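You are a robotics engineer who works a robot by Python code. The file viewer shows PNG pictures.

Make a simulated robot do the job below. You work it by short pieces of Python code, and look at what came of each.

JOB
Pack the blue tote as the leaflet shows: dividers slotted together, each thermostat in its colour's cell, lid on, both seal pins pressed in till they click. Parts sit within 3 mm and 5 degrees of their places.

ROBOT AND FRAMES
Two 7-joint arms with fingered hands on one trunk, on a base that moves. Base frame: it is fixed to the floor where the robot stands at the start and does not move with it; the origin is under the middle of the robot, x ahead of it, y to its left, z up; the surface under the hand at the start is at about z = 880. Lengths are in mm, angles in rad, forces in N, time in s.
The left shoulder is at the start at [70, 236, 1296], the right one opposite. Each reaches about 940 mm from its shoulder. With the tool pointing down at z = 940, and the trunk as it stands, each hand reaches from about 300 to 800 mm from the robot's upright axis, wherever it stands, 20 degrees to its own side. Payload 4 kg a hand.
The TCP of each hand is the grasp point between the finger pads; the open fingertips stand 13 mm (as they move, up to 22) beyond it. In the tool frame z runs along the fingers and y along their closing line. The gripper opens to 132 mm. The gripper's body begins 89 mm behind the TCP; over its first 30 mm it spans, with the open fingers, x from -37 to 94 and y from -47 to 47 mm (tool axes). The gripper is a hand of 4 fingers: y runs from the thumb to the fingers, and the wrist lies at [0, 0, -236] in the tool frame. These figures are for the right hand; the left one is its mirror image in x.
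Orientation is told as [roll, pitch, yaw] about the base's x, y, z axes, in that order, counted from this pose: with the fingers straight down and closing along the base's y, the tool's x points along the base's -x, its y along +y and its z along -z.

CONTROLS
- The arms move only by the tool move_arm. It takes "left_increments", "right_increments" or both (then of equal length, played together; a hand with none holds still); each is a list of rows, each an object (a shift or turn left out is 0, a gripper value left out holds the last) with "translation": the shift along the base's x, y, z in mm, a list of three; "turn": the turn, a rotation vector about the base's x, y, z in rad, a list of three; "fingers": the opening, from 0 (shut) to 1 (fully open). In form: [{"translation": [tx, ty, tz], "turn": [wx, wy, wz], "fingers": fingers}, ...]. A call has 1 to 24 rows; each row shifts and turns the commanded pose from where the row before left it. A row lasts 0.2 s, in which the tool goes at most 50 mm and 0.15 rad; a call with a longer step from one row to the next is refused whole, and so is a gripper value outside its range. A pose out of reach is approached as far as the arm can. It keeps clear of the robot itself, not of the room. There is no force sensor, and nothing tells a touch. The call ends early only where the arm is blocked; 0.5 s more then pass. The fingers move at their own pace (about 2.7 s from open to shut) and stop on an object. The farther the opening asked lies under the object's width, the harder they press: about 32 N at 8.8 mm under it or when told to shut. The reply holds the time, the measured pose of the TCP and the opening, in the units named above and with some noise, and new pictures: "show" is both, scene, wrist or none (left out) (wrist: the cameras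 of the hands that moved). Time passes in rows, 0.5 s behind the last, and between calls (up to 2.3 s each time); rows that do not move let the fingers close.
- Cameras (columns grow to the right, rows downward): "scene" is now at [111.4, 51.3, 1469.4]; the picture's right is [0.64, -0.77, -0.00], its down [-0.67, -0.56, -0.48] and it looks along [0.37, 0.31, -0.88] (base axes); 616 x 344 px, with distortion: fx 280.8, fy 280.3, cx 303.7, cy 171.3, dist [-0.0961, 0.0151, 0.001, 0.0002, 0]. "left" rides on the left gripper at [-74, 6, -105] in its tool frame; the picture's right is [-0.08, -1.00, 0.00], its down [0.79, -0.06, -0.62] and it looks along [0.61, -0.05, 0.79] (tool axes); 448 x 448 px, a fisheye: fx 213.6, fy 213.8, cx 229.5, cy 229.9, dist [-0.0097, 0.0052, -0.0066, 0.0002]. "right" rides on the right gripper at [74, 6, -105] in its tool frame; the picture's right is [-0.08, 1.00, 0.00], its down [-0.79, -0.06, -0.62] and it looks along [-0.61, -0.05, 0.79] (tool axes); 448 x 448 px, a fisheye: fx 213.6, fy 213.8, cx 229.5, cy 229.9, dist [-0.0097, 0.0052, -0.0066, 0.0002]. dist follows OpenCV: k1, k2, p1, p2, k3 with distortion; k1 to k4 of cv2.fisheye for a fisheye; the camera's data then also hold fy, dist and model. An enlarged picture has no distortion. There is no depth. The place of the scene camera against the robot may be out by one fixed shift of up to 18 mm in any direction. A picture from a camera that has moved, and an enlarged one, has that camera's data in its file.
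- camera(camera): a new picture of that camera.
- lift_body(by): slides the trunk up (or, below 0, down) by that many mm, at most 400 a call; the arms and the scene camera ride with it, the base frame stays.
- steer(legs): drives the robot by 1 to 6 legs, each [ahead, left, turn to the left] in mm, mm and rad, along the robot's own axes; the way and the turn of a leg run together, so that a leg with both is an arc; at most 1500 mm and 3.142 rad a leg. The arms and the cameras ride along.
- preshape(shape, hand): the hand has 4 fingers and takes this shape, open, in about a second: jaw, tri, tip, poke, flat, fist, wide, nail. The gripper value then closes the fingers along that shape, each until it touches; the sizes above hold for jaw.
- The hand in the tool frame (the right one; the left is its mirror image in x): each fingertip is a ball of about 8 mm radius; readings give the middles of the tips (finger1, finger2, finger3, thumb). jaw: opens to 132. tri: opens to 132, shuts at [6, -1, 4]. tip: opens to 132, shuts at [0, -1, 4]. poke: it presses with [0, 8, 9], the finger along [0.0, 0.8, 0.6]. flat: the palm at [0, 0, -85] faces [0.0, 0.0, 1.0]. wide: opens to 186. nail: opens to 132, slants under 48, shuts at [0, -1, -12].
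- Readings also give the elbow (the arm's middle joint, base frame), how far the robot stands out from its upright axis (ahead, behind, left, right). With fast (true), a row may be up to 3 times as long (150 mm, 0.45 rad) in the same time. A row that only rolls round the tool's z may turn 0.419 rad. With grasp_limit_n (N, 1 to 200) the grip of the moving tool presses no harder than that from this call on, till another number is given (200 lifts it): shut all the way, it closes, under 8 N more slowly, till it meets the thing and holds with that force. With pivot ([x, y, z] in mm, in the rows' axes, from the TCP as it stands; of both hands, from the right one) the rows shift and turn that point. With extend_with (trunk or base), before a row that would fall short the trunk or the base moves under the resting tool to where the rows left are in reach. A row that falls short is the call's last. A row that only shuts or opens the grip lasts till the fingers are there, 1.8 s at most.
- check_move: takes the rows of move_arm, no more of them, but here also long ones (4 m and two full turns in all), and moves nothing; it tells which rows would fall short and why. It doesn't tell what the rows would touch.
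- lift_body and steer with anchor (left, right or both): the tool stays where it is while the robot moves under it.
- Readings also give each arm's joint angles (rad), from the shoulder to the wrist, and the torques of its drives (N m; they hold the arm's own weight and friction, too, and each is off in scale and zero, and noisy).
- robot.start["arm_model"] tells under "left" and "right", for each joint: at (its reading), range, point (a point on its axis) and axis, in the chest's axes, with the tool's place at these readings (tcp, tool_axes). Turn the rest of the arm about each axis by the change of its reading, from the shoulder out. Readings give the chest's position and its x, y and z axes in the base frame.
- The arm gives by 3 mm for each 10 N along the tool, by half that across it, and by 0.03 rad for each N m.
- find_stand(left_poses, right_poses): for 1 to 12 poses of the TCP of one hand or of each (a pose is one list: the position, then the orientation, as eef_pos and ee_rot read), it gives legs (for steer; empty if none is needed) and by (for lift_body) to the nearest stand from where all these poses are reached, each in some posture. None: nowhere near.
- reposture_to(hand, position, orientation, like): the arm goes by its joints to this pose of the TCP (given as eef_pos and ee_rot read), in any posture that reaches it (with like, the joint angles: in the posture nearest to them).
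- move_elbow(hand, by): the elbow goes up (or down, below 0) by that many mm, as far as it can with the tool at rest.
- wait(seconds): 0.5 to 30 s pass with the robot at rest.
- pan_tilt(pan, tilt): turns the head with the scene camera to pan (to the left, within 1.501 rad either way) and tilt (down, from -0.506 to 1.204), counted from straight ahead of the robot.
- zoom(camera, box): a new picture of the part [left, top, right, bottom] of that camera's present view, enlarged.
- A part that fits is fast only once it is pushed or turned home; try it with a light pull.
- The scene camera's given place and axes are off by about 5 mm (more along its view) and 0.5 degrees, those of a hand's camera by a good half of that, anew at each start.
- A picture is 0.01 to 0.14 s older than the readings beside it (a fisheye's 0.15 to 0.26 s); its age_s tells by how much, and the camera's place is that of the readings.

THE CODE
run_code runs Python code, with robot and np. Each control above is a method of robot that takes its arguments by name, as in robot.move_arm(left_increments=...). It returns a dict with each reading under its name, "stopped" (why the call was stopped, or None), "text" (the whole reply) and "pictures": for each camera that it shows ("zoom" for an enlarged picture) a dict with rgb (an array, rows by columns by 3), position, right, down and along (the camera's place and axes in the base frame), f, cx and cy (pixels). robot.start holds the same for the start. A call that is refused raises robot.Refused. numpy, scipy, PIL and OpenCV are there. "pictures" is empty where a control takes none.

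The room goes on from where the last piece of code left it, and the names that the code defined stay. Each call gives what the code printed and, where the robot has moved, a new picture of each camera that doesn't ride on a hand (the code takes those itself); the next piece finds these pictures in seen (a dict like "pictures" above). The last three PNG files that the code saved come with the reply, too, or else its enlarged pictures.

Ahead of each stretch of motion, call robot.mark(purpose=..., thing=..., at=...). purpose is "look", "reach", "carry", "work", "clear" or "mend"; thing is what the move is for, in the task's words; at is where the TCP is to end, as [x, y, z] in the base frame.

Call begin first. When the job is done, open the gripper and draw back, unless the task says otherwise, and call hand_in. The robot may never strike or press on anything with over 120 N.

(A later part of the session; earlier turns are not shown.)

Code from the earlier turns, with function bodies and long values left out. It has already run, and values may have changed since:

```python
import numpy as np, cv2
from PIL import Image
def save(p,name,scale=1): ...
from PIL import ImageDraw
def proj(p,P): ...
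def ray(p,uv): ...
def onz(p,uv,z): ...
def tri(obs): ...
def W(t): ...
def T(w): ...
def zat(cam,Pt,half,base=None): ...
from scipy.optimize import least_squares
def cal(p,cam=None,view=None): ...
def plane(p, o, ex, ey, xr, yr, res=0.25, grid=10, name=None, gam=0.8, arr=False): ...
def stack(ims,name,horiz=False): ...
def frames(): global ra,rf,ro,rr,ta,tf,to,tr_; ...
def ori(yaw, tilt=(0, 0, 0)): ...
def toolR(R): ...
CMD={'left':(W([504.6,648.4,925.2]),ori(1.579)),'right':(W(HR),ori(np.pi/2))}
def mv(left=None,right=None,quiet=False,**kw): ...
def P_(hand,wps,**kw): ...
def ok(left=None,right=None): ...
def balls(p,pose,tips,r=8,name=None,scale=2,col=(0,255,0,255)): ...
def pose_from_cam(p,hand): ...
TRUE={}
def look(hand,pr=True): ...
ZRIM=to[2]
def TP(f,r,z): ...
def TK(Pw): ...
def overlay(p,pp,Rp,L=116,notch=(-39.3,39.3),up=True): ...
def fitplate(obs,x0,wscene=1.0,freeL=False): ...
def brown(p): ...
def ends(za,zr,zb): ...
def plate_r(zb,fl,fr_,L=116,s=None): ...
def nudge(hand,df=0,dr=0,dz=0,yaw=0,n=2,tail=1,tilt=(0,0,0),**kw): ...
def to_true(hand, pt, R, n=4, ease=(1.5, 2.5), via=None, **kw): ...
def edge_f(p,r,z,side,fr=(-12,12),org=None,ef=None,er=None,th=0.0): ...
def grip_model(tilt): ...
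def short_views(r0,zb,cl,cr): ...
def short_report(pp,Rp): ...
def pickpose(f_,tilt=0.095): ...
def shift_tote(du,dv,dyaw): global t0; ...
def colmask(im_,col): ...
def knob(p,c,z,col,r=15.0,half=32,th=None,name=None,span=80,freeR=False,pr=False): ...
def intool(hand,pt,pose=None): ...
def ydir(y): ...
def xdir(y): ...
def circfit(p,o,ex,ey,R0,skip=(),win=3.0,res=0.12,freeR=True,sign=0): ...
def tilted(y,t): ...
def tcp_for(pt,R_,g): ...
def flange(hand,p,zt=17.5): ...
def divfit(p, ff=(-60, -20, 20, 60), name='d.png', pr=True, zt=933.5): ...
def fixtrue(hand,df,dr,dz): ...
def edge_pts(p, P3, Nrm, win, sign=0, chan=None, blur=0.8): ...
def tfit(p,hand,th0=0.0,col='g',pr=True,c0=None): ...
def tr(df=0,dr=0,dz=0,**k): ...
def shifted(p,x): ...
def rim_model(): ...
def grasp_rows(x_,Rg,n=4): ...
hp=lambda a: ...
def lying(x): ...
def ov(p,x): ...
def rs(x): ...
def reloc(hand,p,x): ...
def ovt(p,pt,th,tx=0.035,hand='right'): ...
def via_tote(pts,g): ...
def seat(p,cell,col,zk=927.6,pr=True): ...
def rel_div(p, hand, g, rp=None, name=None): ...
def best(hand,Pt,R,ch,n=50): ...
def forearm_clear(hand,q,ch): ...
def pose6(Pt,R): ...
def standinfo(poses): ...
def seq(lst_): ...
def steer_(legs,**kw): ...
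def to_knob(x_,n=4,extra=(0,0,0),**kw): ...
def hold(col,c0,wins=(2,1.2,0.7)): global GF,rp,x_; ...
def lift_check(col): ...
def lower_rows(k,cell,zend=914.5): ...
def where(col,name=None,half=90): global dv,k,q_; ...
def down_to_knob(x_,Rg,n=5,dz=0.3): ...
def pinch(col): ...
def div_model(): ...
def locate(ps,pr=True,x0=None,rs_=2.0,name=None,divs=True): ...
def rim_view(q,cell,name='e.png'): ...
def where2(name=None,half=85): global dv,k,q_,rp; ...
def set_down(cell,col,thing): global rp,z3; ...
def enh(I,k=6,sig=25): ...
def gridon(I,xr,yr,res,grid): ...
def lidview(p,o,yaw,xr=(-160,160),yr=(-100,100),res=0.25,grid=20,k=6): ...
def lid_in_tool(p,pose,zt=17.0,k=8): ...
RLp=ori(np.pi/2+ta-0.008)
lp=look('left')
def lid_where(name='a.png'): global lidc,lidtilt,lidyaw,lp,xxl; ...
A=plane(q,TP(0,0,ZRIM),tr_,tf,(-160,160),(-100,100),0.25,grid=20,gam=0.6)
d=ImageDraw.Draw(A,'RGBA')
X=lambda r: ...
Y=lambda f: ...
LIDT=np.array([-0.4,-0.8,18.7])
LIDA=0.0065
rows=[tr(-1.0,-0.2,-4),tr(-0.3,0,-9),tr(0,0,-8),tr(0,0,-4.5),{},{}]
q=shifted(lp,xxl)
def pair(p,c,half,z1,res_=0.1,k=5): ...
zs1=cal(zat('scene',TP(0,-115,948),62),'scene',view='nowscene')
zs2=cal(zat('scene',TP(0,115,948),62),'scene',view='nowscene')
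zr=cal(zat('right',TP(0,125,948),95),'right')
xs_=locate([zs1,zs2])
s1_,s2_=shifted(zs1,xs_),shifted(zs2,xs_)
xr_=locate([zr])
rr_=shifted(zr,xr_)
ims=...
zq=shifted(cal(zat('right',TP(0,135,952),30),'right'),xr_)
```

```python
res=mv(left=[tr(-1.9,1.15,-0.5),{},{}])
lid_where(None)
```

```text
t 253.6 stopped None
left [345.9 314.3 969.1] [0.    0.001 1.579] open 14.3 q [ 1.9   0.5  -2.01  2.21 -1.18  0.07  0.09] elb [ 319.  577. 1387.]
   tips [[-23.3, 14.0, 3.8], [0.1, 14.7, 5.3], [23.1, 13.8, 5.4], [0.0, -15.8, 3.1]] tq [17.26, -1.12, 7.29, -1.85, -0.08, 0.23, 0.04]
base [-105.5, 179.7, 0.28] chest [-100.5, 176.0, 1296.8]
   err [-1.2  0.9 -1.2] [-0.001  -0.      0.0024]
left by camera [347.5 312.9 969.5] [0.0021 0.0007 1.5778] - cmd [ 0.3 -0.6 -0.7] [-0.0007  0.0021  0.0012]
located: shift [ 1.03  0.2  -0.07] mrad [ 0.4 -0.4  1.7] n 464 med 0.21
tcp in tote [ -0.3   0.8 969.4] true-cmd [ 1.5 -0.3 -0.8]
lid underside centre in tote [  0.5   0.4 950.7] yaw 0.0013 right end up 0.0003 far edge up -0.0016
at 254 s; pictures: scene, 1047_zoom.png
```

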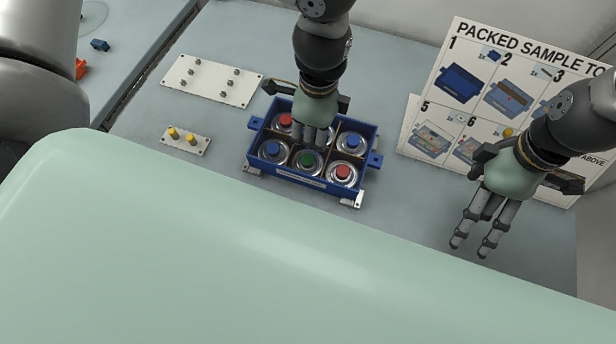

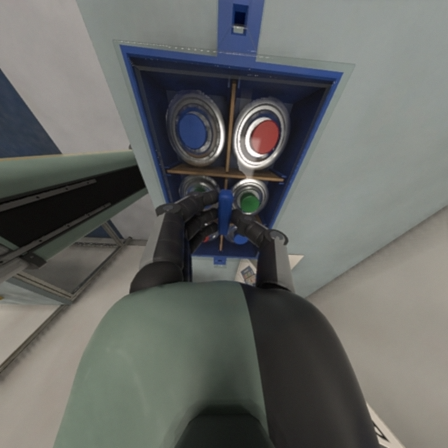

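```python
robot.mark(purpose='work',thing='lid, pressed home on the tote',at=W(TP(-0.8,0.4,962)).tolist())
res=mv(left=[tr(-0.5,-0.2,-1.5),tr(0,0,-2.5),tr(0,0,-2.5),tr(0,0,-1.5),{},{}])
lid_where(None)
def ears(z_=947.4,name='a.png'):
    global s1_,s2_,zq
    zs1=cal(zat('scene',TP(0,-115,948),62),'scene',view='nowscene'); zs2=cal(zat('scene',TP(0,115,948),62),'scene',view='nowscene')
    xs_=locate([zs1,zs2]); s1_,s2_=shifted(zs1,xs_),shifted(zs2,xs_); save(zs1,'s1.png',2); save(zs2,'s2.png',2)
    zr=cal(zat('right',TP(0,125,948),95),'right'); xr_=locate([zr]); zq=shifted(cal(zat('right',TP(0,135,946),30),'right'),xr_)
    stack([gridon(enh(plane(p,TP(0,r0,z_),tr_,tf,(-25,25),(-25,25),0.1,grid=0,gam=1),4,30),(-25,25),(-25,25),0.1,5) for p,r0 in ((s1_,-135),(s2_,135),(zq,135))],name,horiz=True)
ears()
```

```text
t 254.9 stopped None
left [345.8 313.4 963.5] [0.    0.003 1.579] open 14.3 q [ 1.89  0.5  -2.01  2.21 -1.18  0.05  0.09] elb [ 322.  577. 1383.]
   tips [[-23.3, 14.0, 3.8], [0.1, 14.7, 5.3], [23.2, 13.3, 5.0], [0.0, -15.8, 3.1]] tq [16.13, -1.38, 5.96, -1.09, -0.08, 0.33, 0.03]
base [-105.5, 179.7, 0.28] chest [-100.9, 175.8, 1296.9]
   err [-0.9 -0.3  1.2] [-0.003  -0.      0.0024]
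left by camera [347.7 313.5 963.4] [0.0006 0.001  1.5772] - cmd [ 1.  -0.2  1.1] [-0.001   0.0006  0.0006]
located: shift [ 0.58 -0.62  0.08] mrad [-0.  -0.4  1.4] n 441 med 0.2
tcp in tote [ -0.6   1.1 963.5] true-cmd [ 1.7 -0.8  1.2]
lid underside centre in tote [  0.2   0.7 944.8] yaw 0.0005 right end up 0.001 far edge up -0.0002
located: shift [ 1.38 -0.25 -0.23] mrad [-0.3 -0.   0.6] n 202 med 0.07
located: shift [0.48 0.06 0.34] mrad [ 1.3 -0.7  1. ] n 241 med 0.13
at 255 s; pictures: scene, s1.png, s2.png, a.png
```

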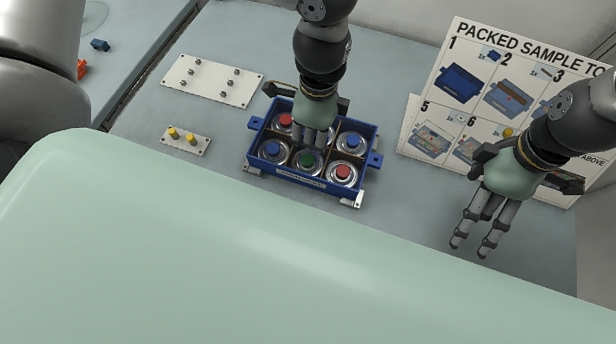

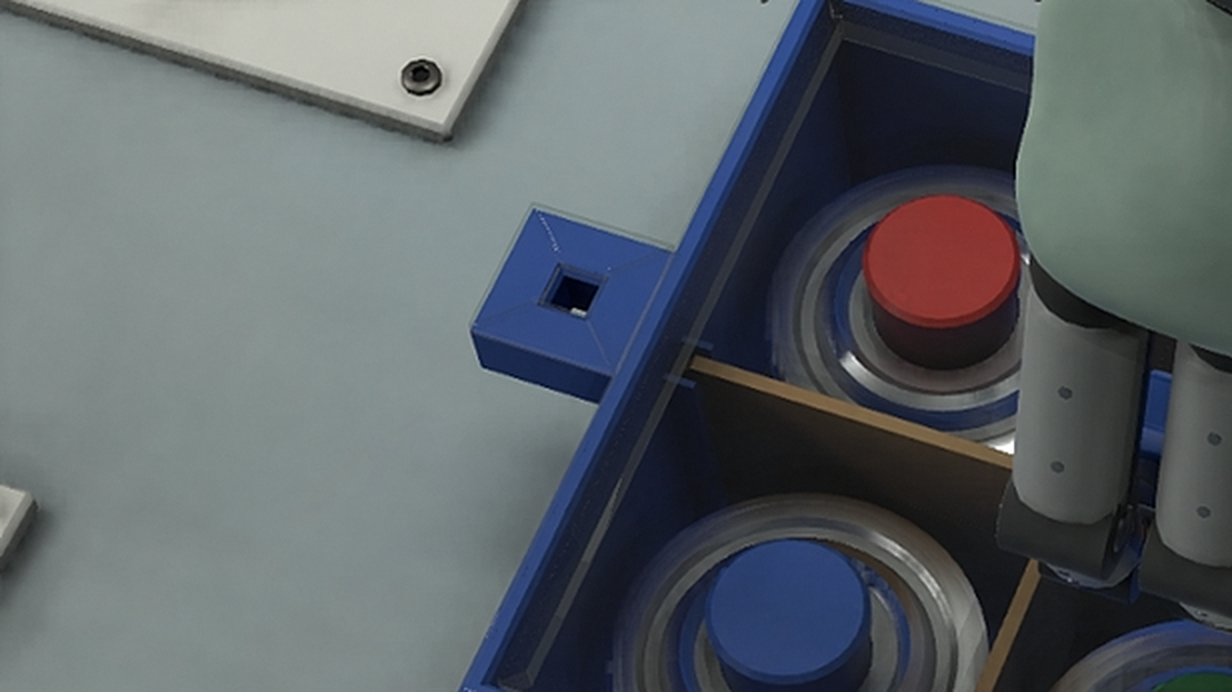

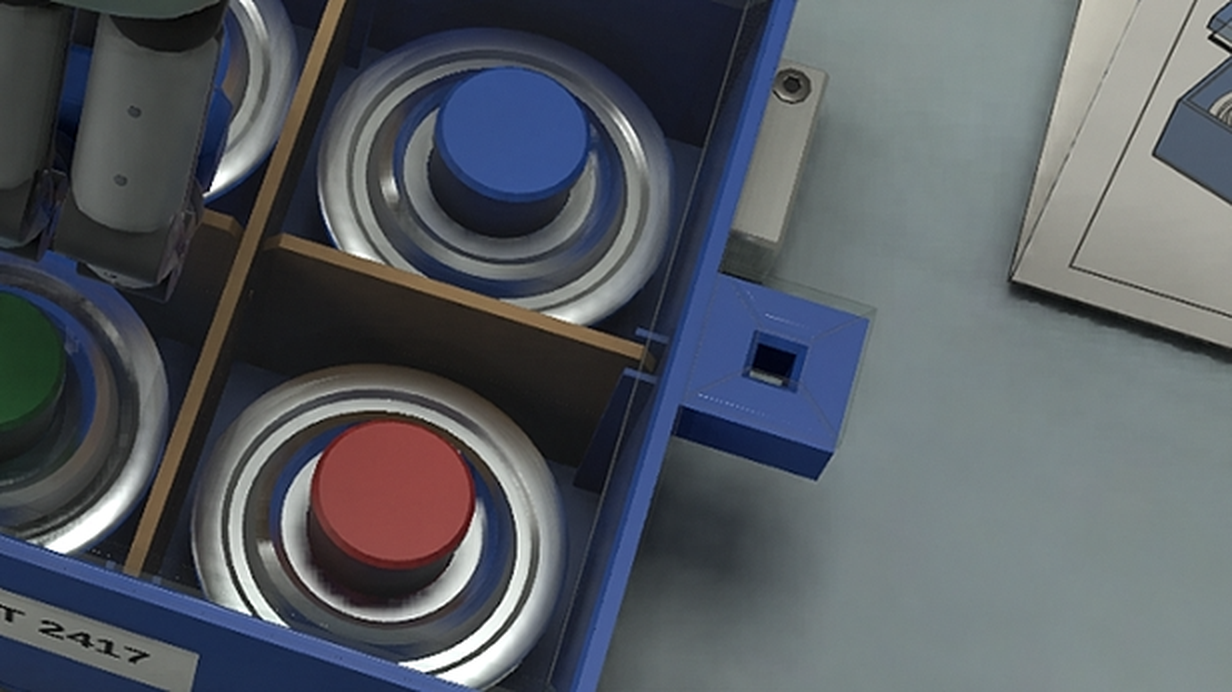

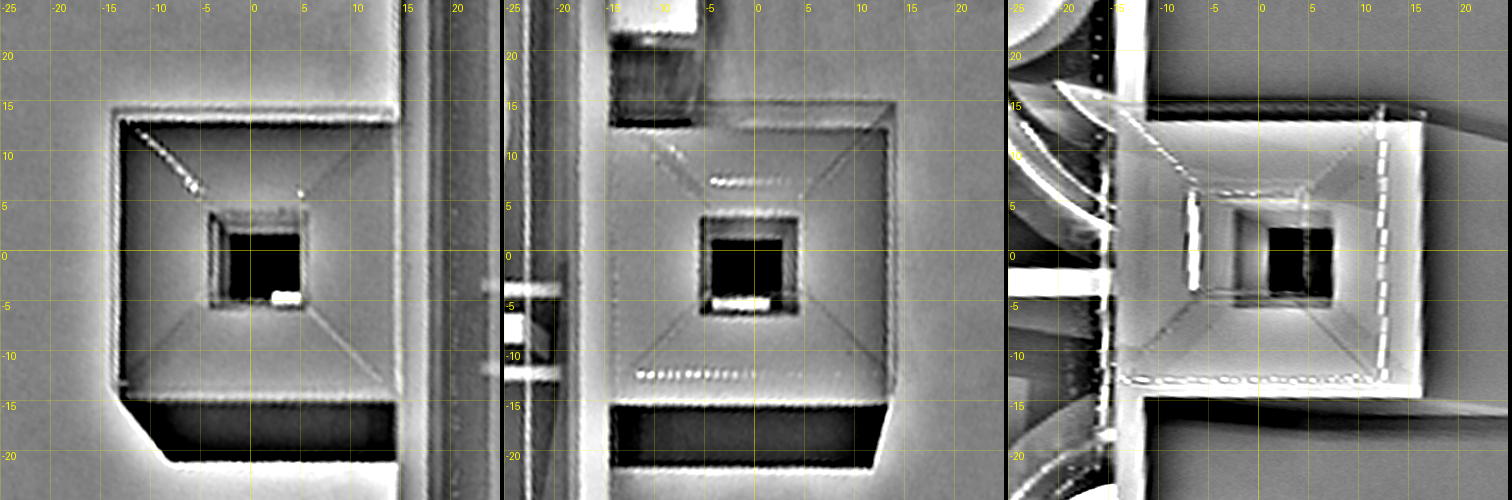

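```python
res=mv(left=[tr(-0.2,-0.3,-1.5),{}])
robot.mark(purpose='clear',thing='lid',at=W(TP(-1,0,990)).tolist())
res=mv(left=[tr(0,0,1.5,fingers=32/132),{'fingers':32/132},{},tr(0,0,8),tr(0,0,14),{}])
ears()
lp=look('left'); save(lp,'l.png',2)
```

```text
t 255.4 stopped None
left [345.7 313.3 963.3] [-0.002  0.003  1.579] open 14.4 q [ 1.88  0.5  -2.01  2.21 -1.18  0.05  0.09] elb [ 322.  577. 1383.]
   tips [[-23.3, 14.0, 3.8], [0.1, 14.7, 5.3], [23.2, 13.3, 5.0], [0.0, -15.8, 3.1]] tq [14.36, -1.98, 4.96, -1.53, 0.14, 0.23, 0.01]
base [-105.5, 179.7, 0.28] chest [-102.1, 175.8, 1298.2]
   err [-0.7 -0.7  2.5] [-0.003  -0.002   0.0024]
t 257.2 stopped None
left [345.  314.  982.2] [0.    0.001 1.579] open 32.1 q [ 1.92  0.51 -1.98  2.22 -1.2   0.1   0.1 ] elb [ 316.  578. 1398.]
   tips [[-22.9, 24.0, 5.0], [0.2, 23.8, 5.5], [23.2, 23.5, 5.3], [-0.3, -25.8, 4.6]] tq [16.19, -1.82, 6.73, -1.4, -0.06, 0.16, 0.07]
base [-105.5, 179.7, 0.28] chest [-101.6, 176.4, 1299.2]
   err [-1.5  0.  -2.1] [-0.001  -0.      0.0024]
located: shift [ 1.17 -0.39  0.03] mrad [-0.3 -0.   0.5] n 205 med 0.06
located: shift [ 0.61 -0.09  0.27] mrad [ 1.3 -0.7  0.9] n 256 med 0.12
left by camera [347.4 312.7 984.3] [0.0009 0.0013 1.5795] - cmd [ 0.9 -1.2  0. ] [-0.0013  0.0009  0.0028]
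at 257 s; pictures: scene, s2.png, a.png, l.png
```

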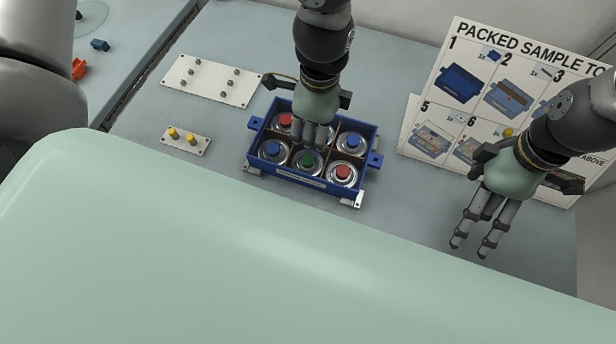

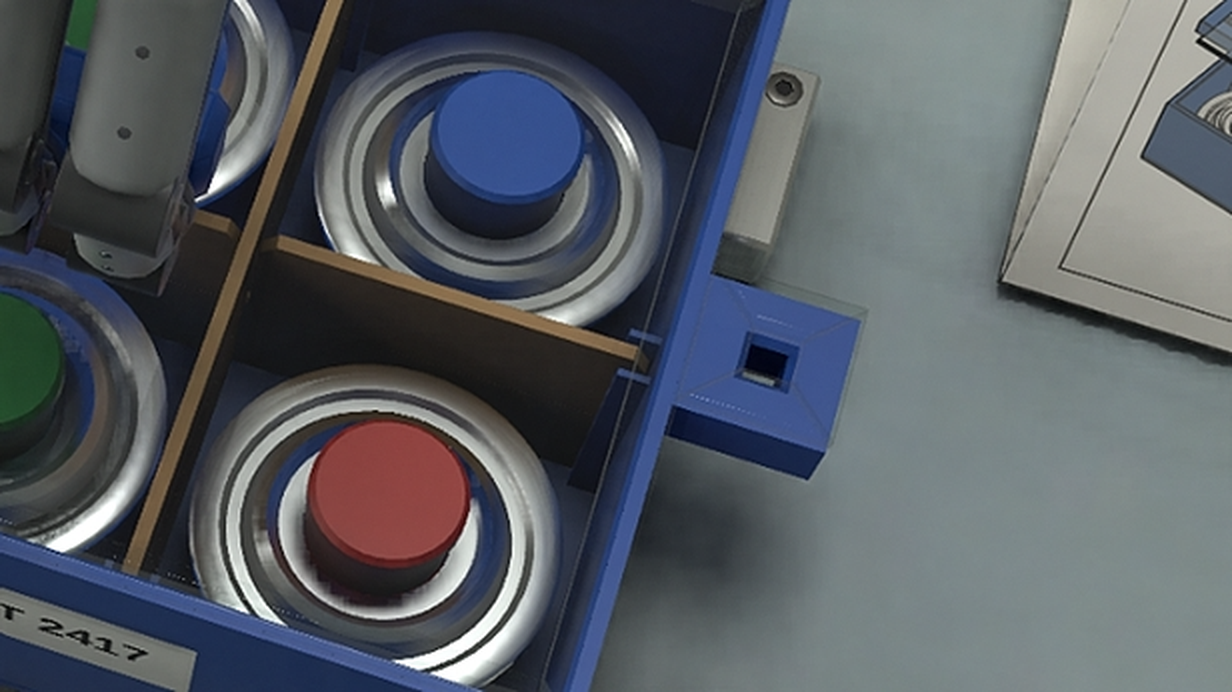

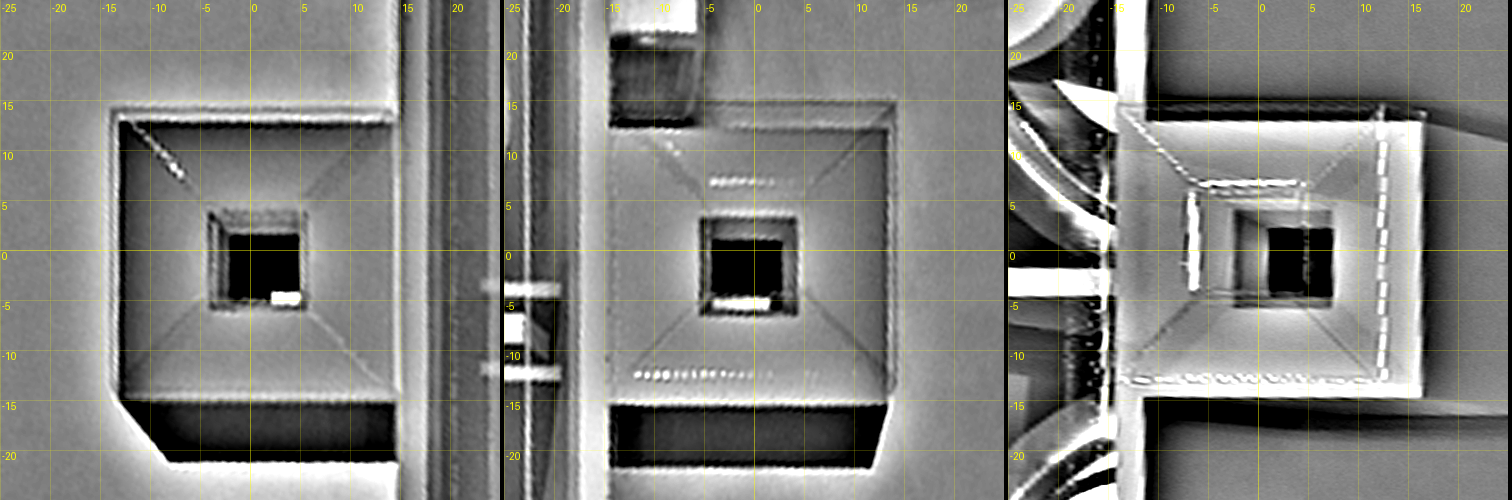

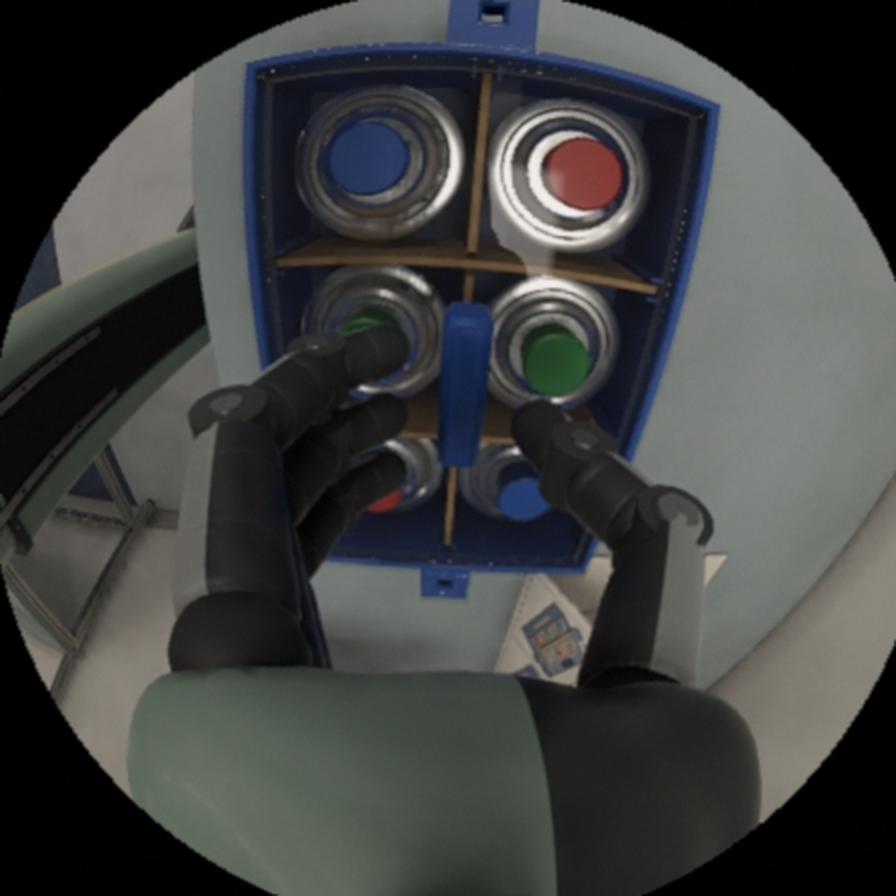

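```python
zp=cal(zat('scene',(275,614,903),38),'scene',view='nowscene'); save(zp,'s.png',2)
z1=robot.zoom(camera='right',box=[0,125,70,195])['pictures']['zoom']; save(z1,'a.png',2)
z1=robot.zoom(camera='right',box=[55,100,165,215])['pictures']['zoom']; save(z1,'b.png',2)
```

```text
at 257 s; pictures: s.png, a.png, b.png
```

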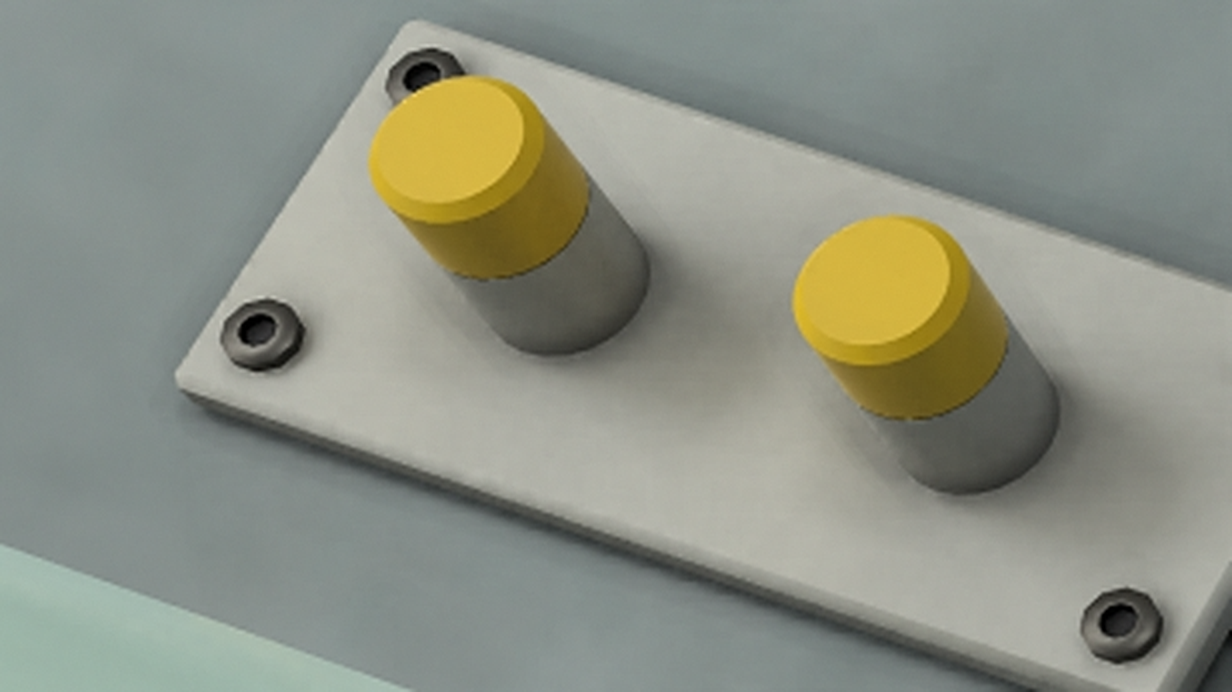

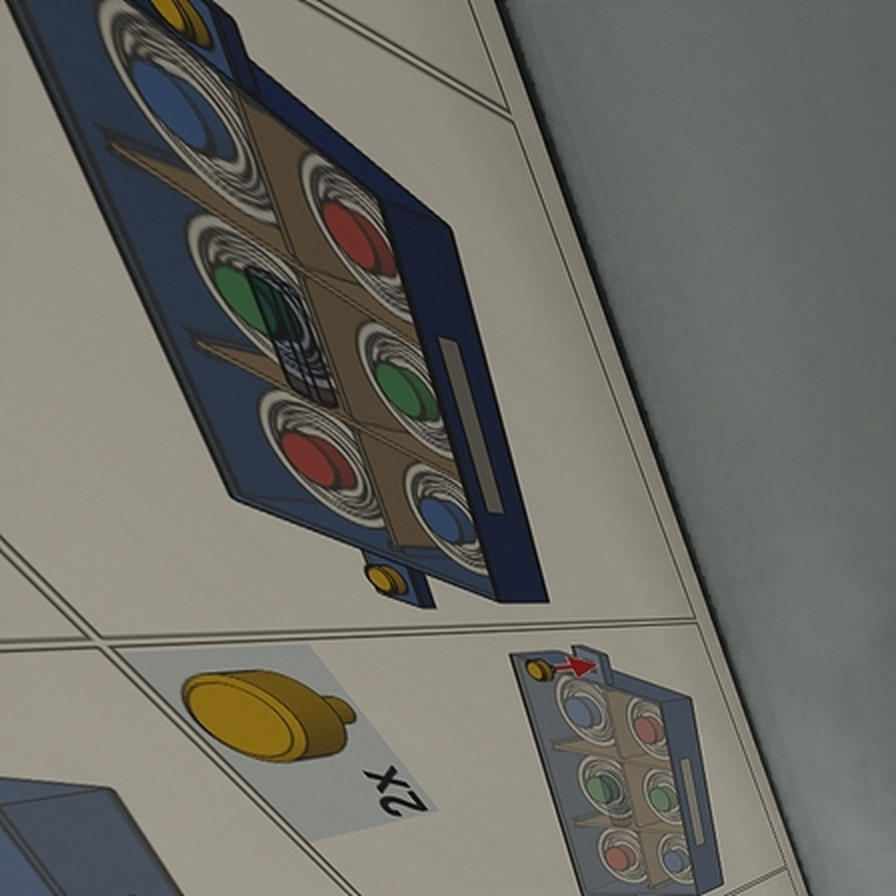

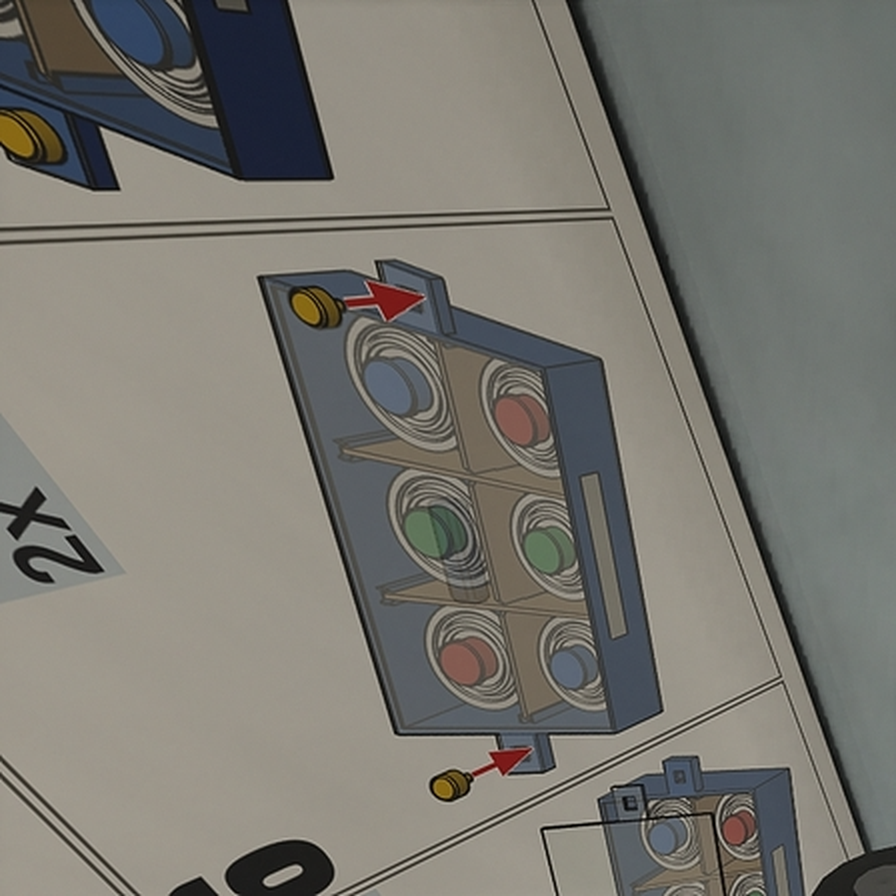

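```python
xs_=locate([cal(zat('scene',TP(0,-60,940),110),'scene',view='nowscene')]); zp=shifted(cal(zat('scene',(275,614,903),38),'scene',view='nowscene'),xs_)
p2=knob(zp,[275.4,588.9],912.3,'y',r=9,half=22,pr=True,span=70,freeR=True); p1=knob(zp,[274.8,639],912.3,'y',r=9,half=22,pr=True,span=70,freeR=True)
RLp=ori(np.pi/2+ta-0.003)
robot.mark(purpose='reach',thing='first seal pin',at=W((p2[0],p2[1],912)).tolist())
rows=P_('left',[((345,365,996),None),((295,560,985),RLp),((p2[0]-1.5,p2[1],942),RLp)],blend=[25,35],vmax=42,fingers=34/132)+[{},{}]
print(len(rows)); assert ok(left=rows)
res=mv(left=rows)
lp=look('left'); zh=cal(zat('left',(p2[0],p2[1],908),36),'left'); save(zh,'c.png',2)
k2=knob(zh,p2,912.3,'y',r=9,half=22,pr=True,span=80,freeR=True); knob.img.save('k.png'); print(intool('left',k2))
```

```text
located: shift [ 1.13 -0.51 -0.31] mrad [-0.4 -0.2  0.6] n 277 med 0.09
knob scene [276.4 588.1 912.3] r 9.09 n 50 med res 0.01
knob scene [276.  638.3 912.3] r 8.92 n 50 med res 0.06
11
t 260.0 stopped None
left [274.7 588.5 939.5] [0.    0.003 1.579] open 33.5 q [ 2.04  1.49 -2.23  2.34 -1.41 -0.11 -0.74] elb [  69.  780. 1306.]
   tips [[-22.8, 24.7, 5.3], [-0.2, 25.5, 5.2], [22.7, 24.7, 4.7], [-0.1, -27.7, 4.5]] tq [7.53, -7.44, 6.46, -0.26, -0.06, 0.29, 0.1]
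base [-105.5, 179.7, 0.28] chest [-104.6, 176.6, 1297.6]
   err [-0.1  0.4 -2.5] [-0.003  -0.     -0.0026]
left by camera [275.5 588.1 940.9] [0.0005 0.0008 1.5773] - cmd [ 0.6  0.  -1.1] [-0.0008  0.0005 -0.0043]
knob left [276.  587.6 912.3] r 9.04 n 50 med res 0.02
[ 0.56458932 -0.5250544  28.55602756]
at 260 s; pictures: scene, c.png, k.png
```

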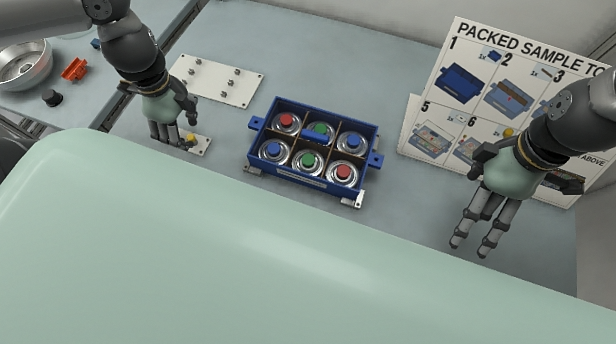

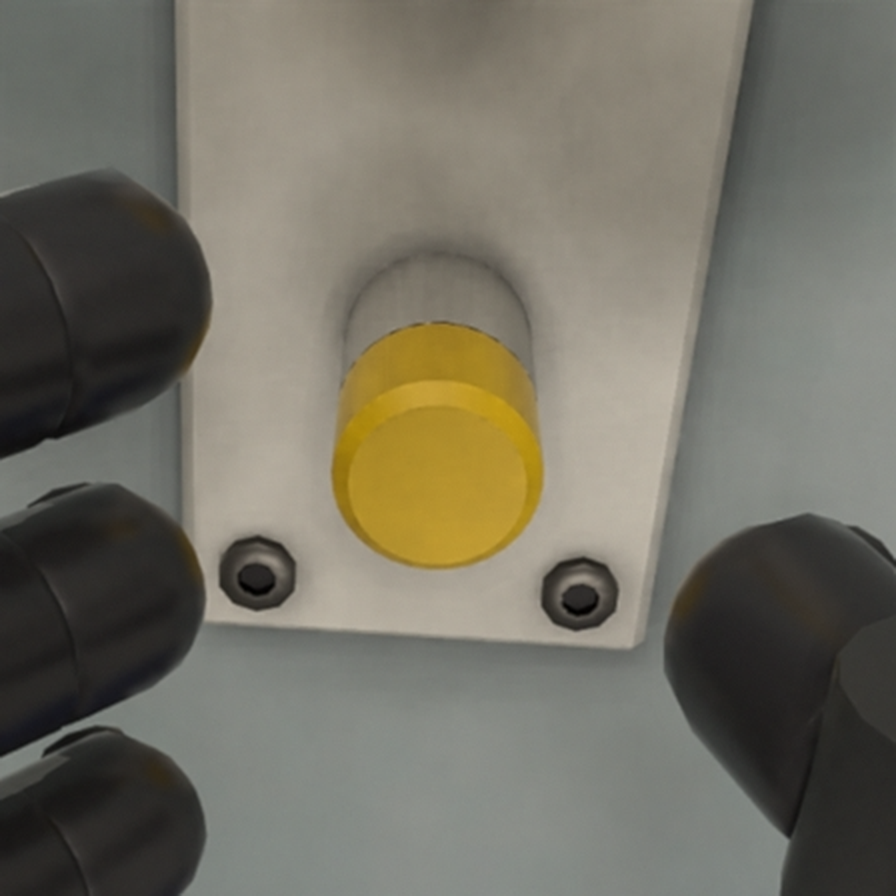

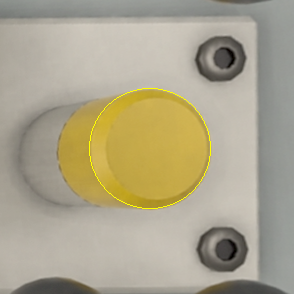

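```python
p=look('left'); save(p,'l.png',2)
z=cal(zat('left',[276,587.6,915],35),'left'); save(z,'z.png',2)
s=robot.camera(camera='scene')['pictures']['scene']; save(s,'s.png',2)
```

```text
left by camera [275.5 588.1 940.9] [0.0005 0.0008 1.5773] - cmd [ 0.6  0.  -1.1] [-0.0008  0.0005 -0.0043]
at 260 s; pictures: l.png, z.png, s.png
```

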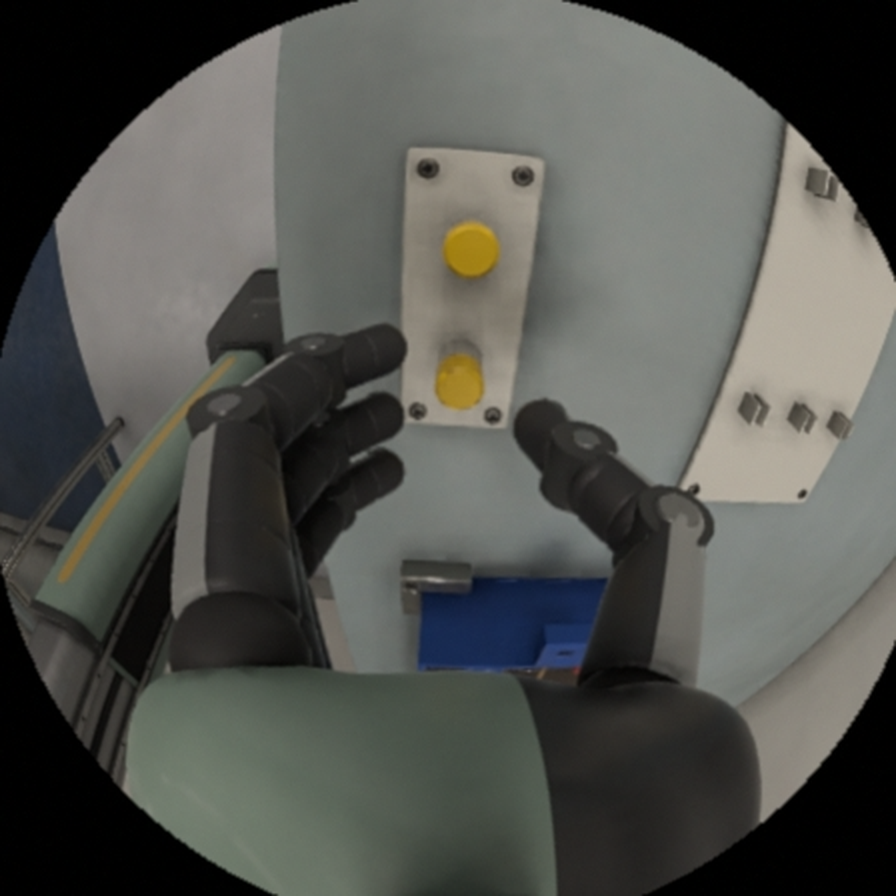

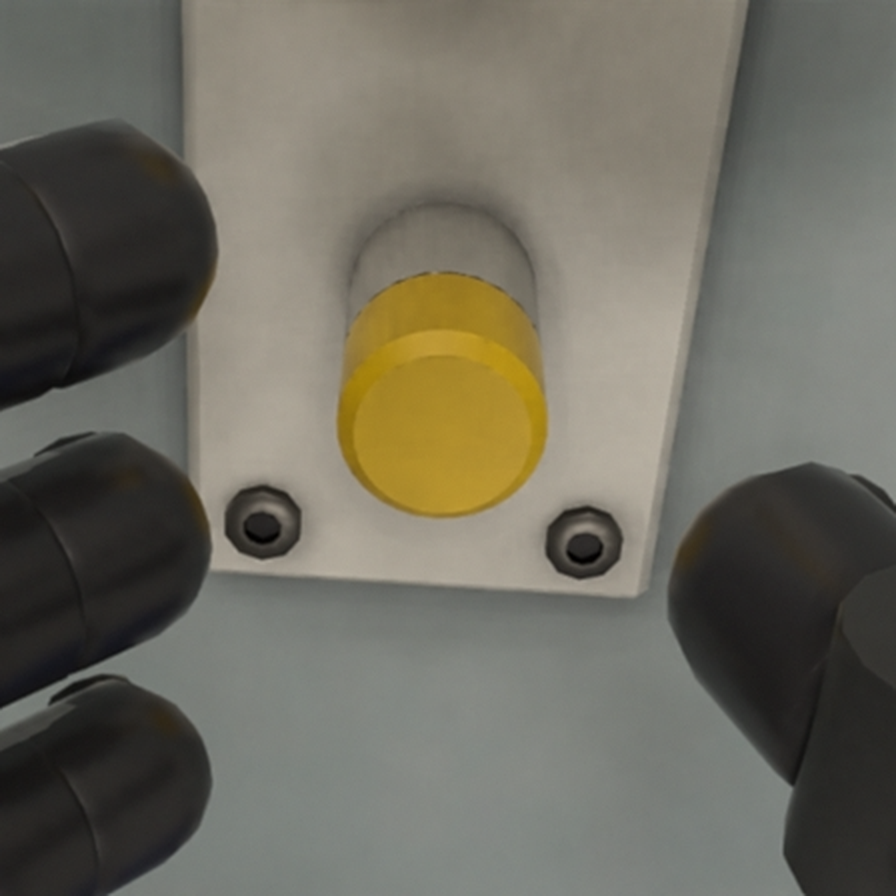

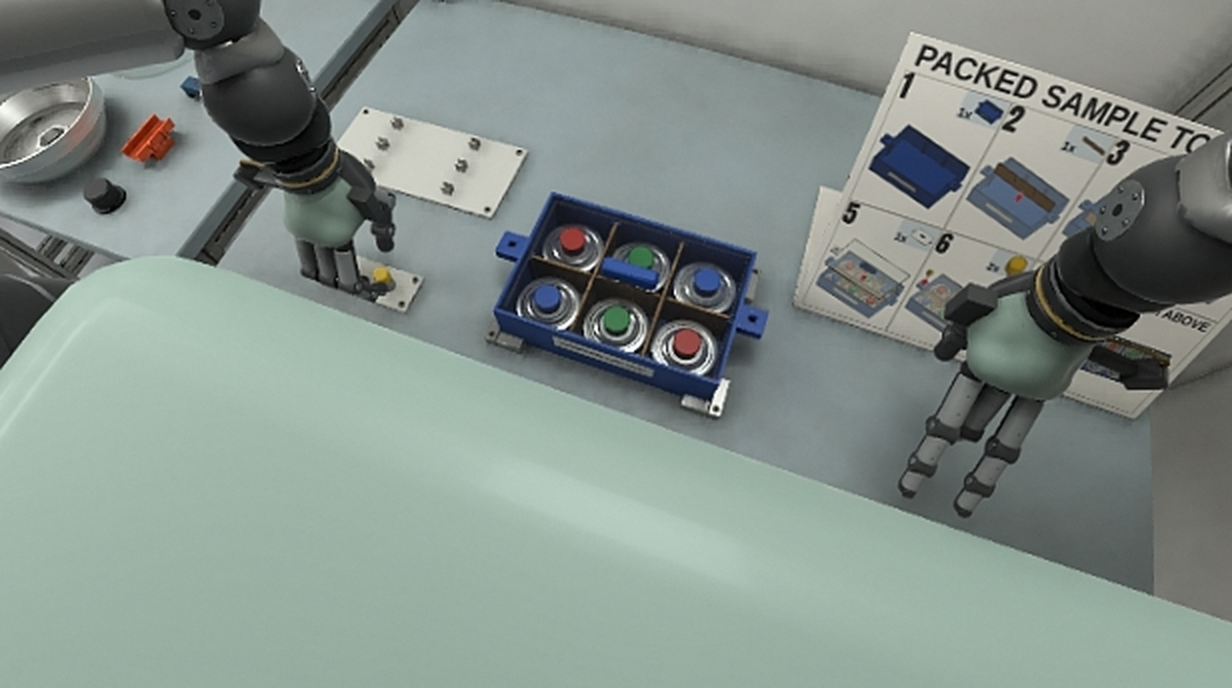

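```python
z=cal(zat('left',[276,587.6,908],20),'left')
I=Image.fromarray(z['rgb']).resize((896,896),Image.LANCZOS); d=ImageDraw.Draw(I)
sc=896/z['rgb'].shape[0]
def ring(d,p,c,r,col,sc):
    th=np.linspace(0,2*np.pi,60); P=np.array(c)+np.c_[r*np.cos(th),r*np.sin(th),0*th]
    uv=(proj(p,W(P))+0.5)*sc; d.line([tuple(q) for q in uv],fill=col)
k=knob(z,[276,587.6],912.3,'y',r=9,half=18,pr=True)
for zz,r,col in ((912.3,9,(255,0,0)),(913.8,7.5,(255,0,0)),(901.8,9,(0,0,255)),(899.8,9,(0,255,0))):
    ring(d,z,[k[0],k[1],zz],r,col,sc)
I.save('a.png'); print(intool('left',k))
```

```text
knob left [276.  587.5 912.3] r 9.0 n 50 med res 0.0
[ 0.63433254 -0.50655853 28.5560921 ]
at 260 s; pictures: a.png
```

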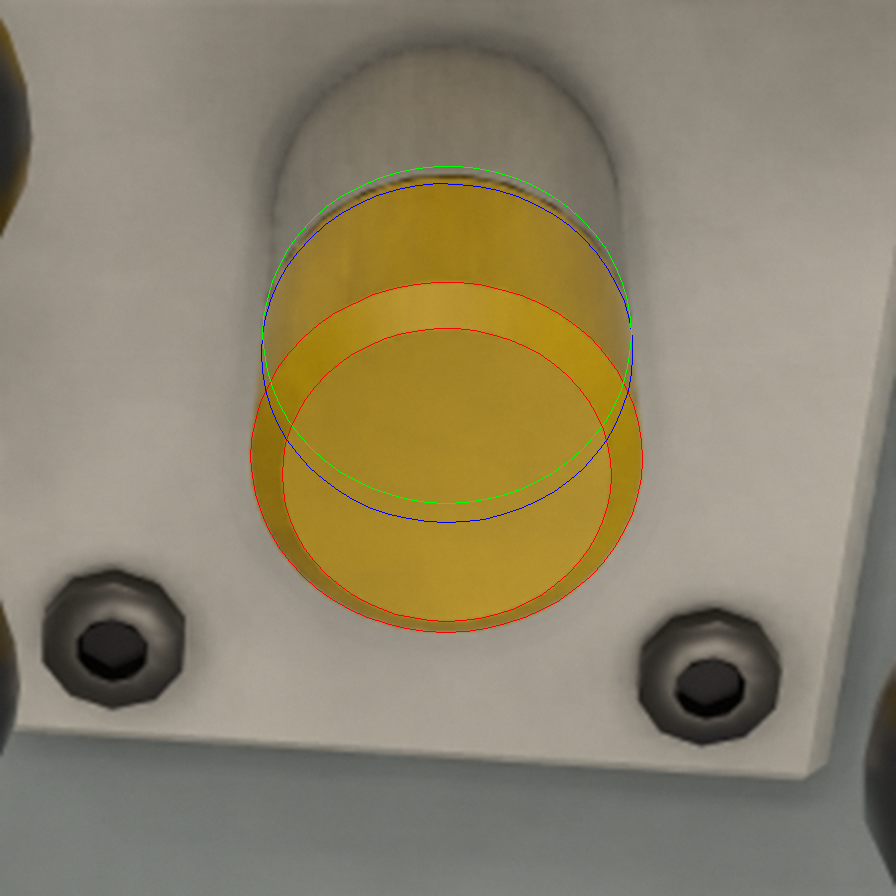

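```python
k2=k
G_PIN=np.array([0,-0.6,0.6])
tgt=tcp_for(k2,RLp,G_PIN); print(tgt.round(1))
robot.mark(purpose='reach',thing='first seal pin',at=W(tgt).round(0).tolist())
dlt=W(tgt)-TRUE['left'][0]; print(T(dlt).round(2))
d_=T(dlt)
rows=[dict(translation=W([d_[0],d_[1],d_[2]*0.3]).tolist(),fingers=28/132),dict(translation=W([0,0,d_[2]*0.4]).tolist()),dict(translation=W([0,0,d_[2]*0.22]).tolist()),dict(translation=W([0,0,d_[2]*0.08]).tolist()),{}]
r=mv(left=rows,grasp_limit_n=10)
p=look('left'); z=cal(zat('left',[276,587.6,908],28),'left')
k=knob(z,[276,587.6],912.3,'y',r=9,half=18,pr=True); print(intool('left',k).round(2))
balls(z,TRUE['left'],[(0,8+14,5),(0,-10-14,4)],name='a.png')
```

```text
[275.4 587.5 912.9]
[ -0.1   -0.66 -27.96]
t 261.1 stopped None
left [273.8 588.5 912.9] [0.001 0.003 1.579] open 28.5 q [ 1.96  1.47 -2.27  2.3  -1.32 -0.17 -0.77] elb [  76.  778. 1300.]
   tips [[-23.0, 22.0, 6.5], [0.0, 21.4, 5.1], [22.9, 21.7, 5.7], [-0.3, -23.4, 3.1]] tq [8.39, -6.2, 6.31, 0.12, -0.06, 0.11, -0.04]
base [-105.5, 179.7, 0.28] chest [-104.6, 176.6, 1297.6]
   err [-1.   1.  -1.1] [-0.003   0.001  -0.0026]
left by camera [274.4 588.2 912.2] [0.0033 0.0016 1.5787] - cmd [-0.4  0.8 -1.8] [-0.0016  0.0033 -0.0029]
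knob left [275.8 590.2 912.3] r 9.0 n 50 med res 0.05
[-2.02 -1.44 -0.11]
at 261 s; pictures: scene, a.png
```

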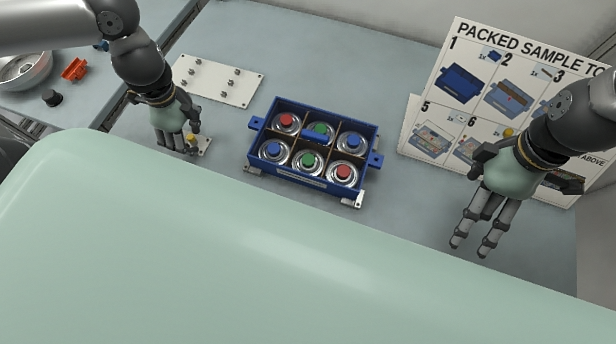

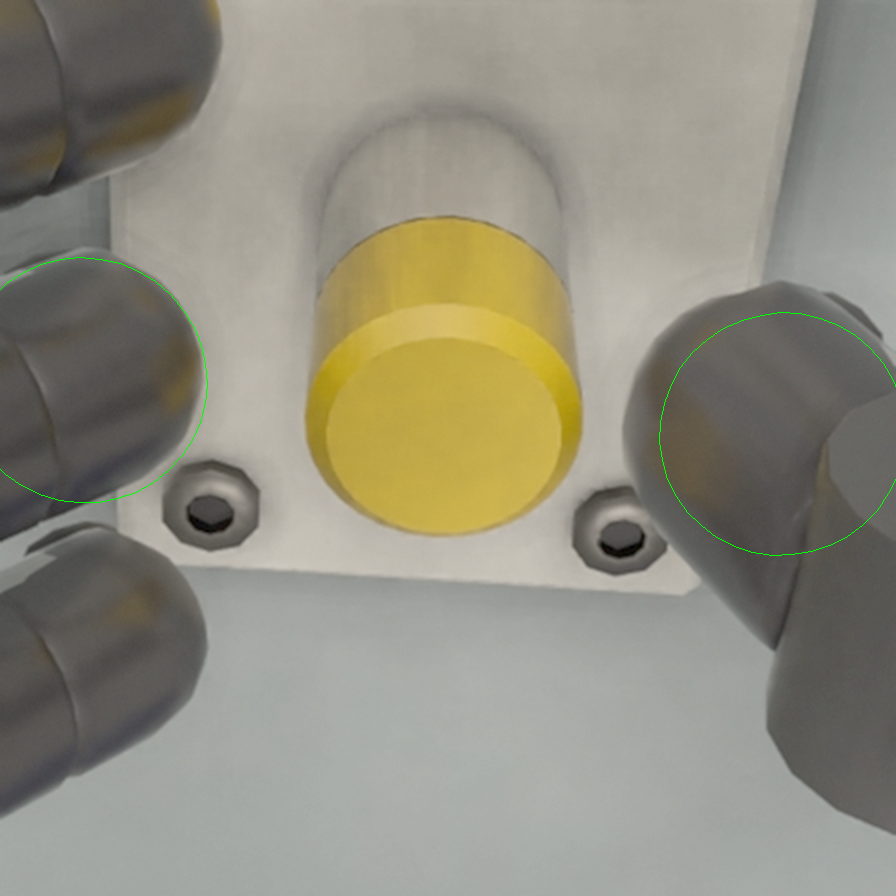

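```python
def pinfit(hand,p,pose,g0,name=None,pr=True):
    # fit top face (r 7.5) and chamfer edge (r 9) of a yellow head in the tool frame; free x,y,z
    pos,R_=pose; M=toolR(R_)
    g=p['rgb'].astype(np.float32); Y=cv2.GaussianBlur(g[...,0]+g[...,1]-2*g[...,2],(0,0),1.0)
    cam_t=M.T@(p['position']-pos); x=np.array(g0,float)
    for win in (3,1.0,0.6):
        a0=np.arctan2(*(x[:2]-cam_t[:2])[::-1]); pts=[]
        for a in a0+np.radians(np.linspace(-85,85,60)):
            rs=np.arange(9-win,9+win,0.04); P=x+np.c_[rs*np.cos(a),rs*np.sin(a),0*rs]
            uv=proj(p,pos+P@M.T).astype(np.float32); v=cv2.remap(Y,uv[None,:,0],uv[None,:,1],cv2.INTER_LINEAR)[0]
            dv=-np.gradient(v); k_=np.argmax(dv)
            if v[0]-v[-1]>50: pts.append(M.T@ray(p,uv[k_]))
        D=np.array(pts)
        def rs_(y):
            X=cam_t+D*((y[2]-cam_t[2])/D[:,2])[:,None]; return np.linalg.norm(X[:,:2]-y[:2],axis=1)-9
        s=least_squares(rs_,x,loss='cauchy',f_scale=0.1); x=s.x
    if pr: print('pin in tool',x.round(2),'n',len(D),'res',np.median(np.abs(s.fun)).round(3),'table',T(pos+M@x).round(1))
    if name:
        I=Image.fromarray(p['rgb']).resize((896,896),Image.LANCZOS); d=ImageDraw.Draw(I); sc=896/p['rgb'].shape[0]; th=np.linspace(0,2*np.pi,60)
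        for dz,r,col in ((0,9,(255,0,0)),(-1.5,7.5,(255,0,0)),(11,9,(0,0,255))):
            uv=(proj(p,pos+(x+np.c_[r*np.cos(th),r*np.sin(th),0*th+dz])@M.T)+0.5)*sc; d.line([tuple(q) for q in uv],fill=col)
        I.save(name)
    return x
for i in range(2):
    p=look('left'); z=cal(zat('left',[276,589,910],22),'left')
    g=pinfit('left',z,pose_from_cam(dict(p,position=p['raw'][1],right=p['raw'][0][:,0],down=p['raw'][0][:,1],along=p['raw'][0][:,2]),'left'),[-2,-1.4,0],name='a.png')
print(z['position']-p['position'])
```

```text
left by camera [274.4 588.2 912.2] [0.0033 0.0016 1.5787] - cmd [-0.4  0.8 -1.8] [-0.0016  0.0033 -0.0029]
pin in tool [-0.79 -1.57  1.44] n 60 res 0.063 table [276.  589.  910.8]
left by camera [274.4 588.2 912.2] [0.0033 0.0016 1.5787] - cmd [-0.4  0.8 -1.8] [-0.0016  0.0033 -0.0029]
pin in tool [-0.87 -1.59  1.36] n 60 res 0.058 table [276.  589.1 910.8]
[0. 0. 0.]
at 261 s; pictures: a.png
```

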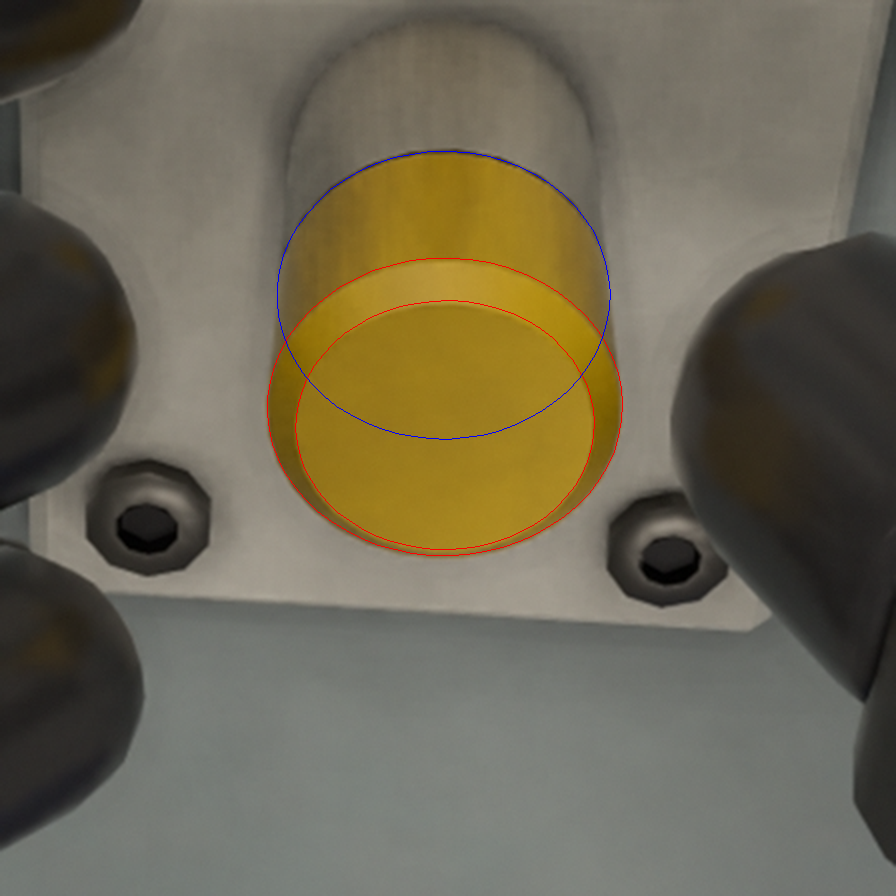

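```python
r=mv(left=[dict(translation=W([1.2,1.0,-0.2]).tolist()),{}])
def pinlook(g0=(0,-0.6,1),half=22,name='a.png',hand='left'):
    p=look(hand); pose=TRUE[hand]; c=T(pose[0]+toolR(pose[1])@np.array([g0[0],g0[1],g0[2]+2]))
    z=cal(zat(hand,c,half),hand); pinlook.z=z; pinlook.p=p
    return pinfit(hand,z,pose,g0,name=name)
g=pinlook()
```

```text
t 261.6 stopped None
left [273.2 588.4 912.2] [0.    0.003 1.579] open 29.5 q [ 1.96  1.47 -2.27  2.3  -1.31 -0.17 -0.78] elb [  76.  778. 1300.]
   tips [[-23.1, 22.1, 5.0], [0.0, 21.4, 5.1], [22.9, 21.7, 5.7], [-0.3, -23.4, 3.1]] tq [8.29, -6.64, 6.61, 0.23, -0.04, 0.29, -0.02]
base [-105.5, 179.7, 0.28] chest [-104.6, 176.6, 1297.6]
   err [-2.8 -0.  -1.6] [-0.003  -0.     -0.0026]
left by camera [276.2 589.8 912.6] [0.0015 0.0012 1.5778] - cmd [ 0.2  1.3 -1.3] [-0.0012  0.0015 -0.0038]
pin in tool [-0.79 -1.21 -0.22] n 60 res 0.05 table [277.4 590.6 912.8]
at 262 s; pictures: scene, a.png
```

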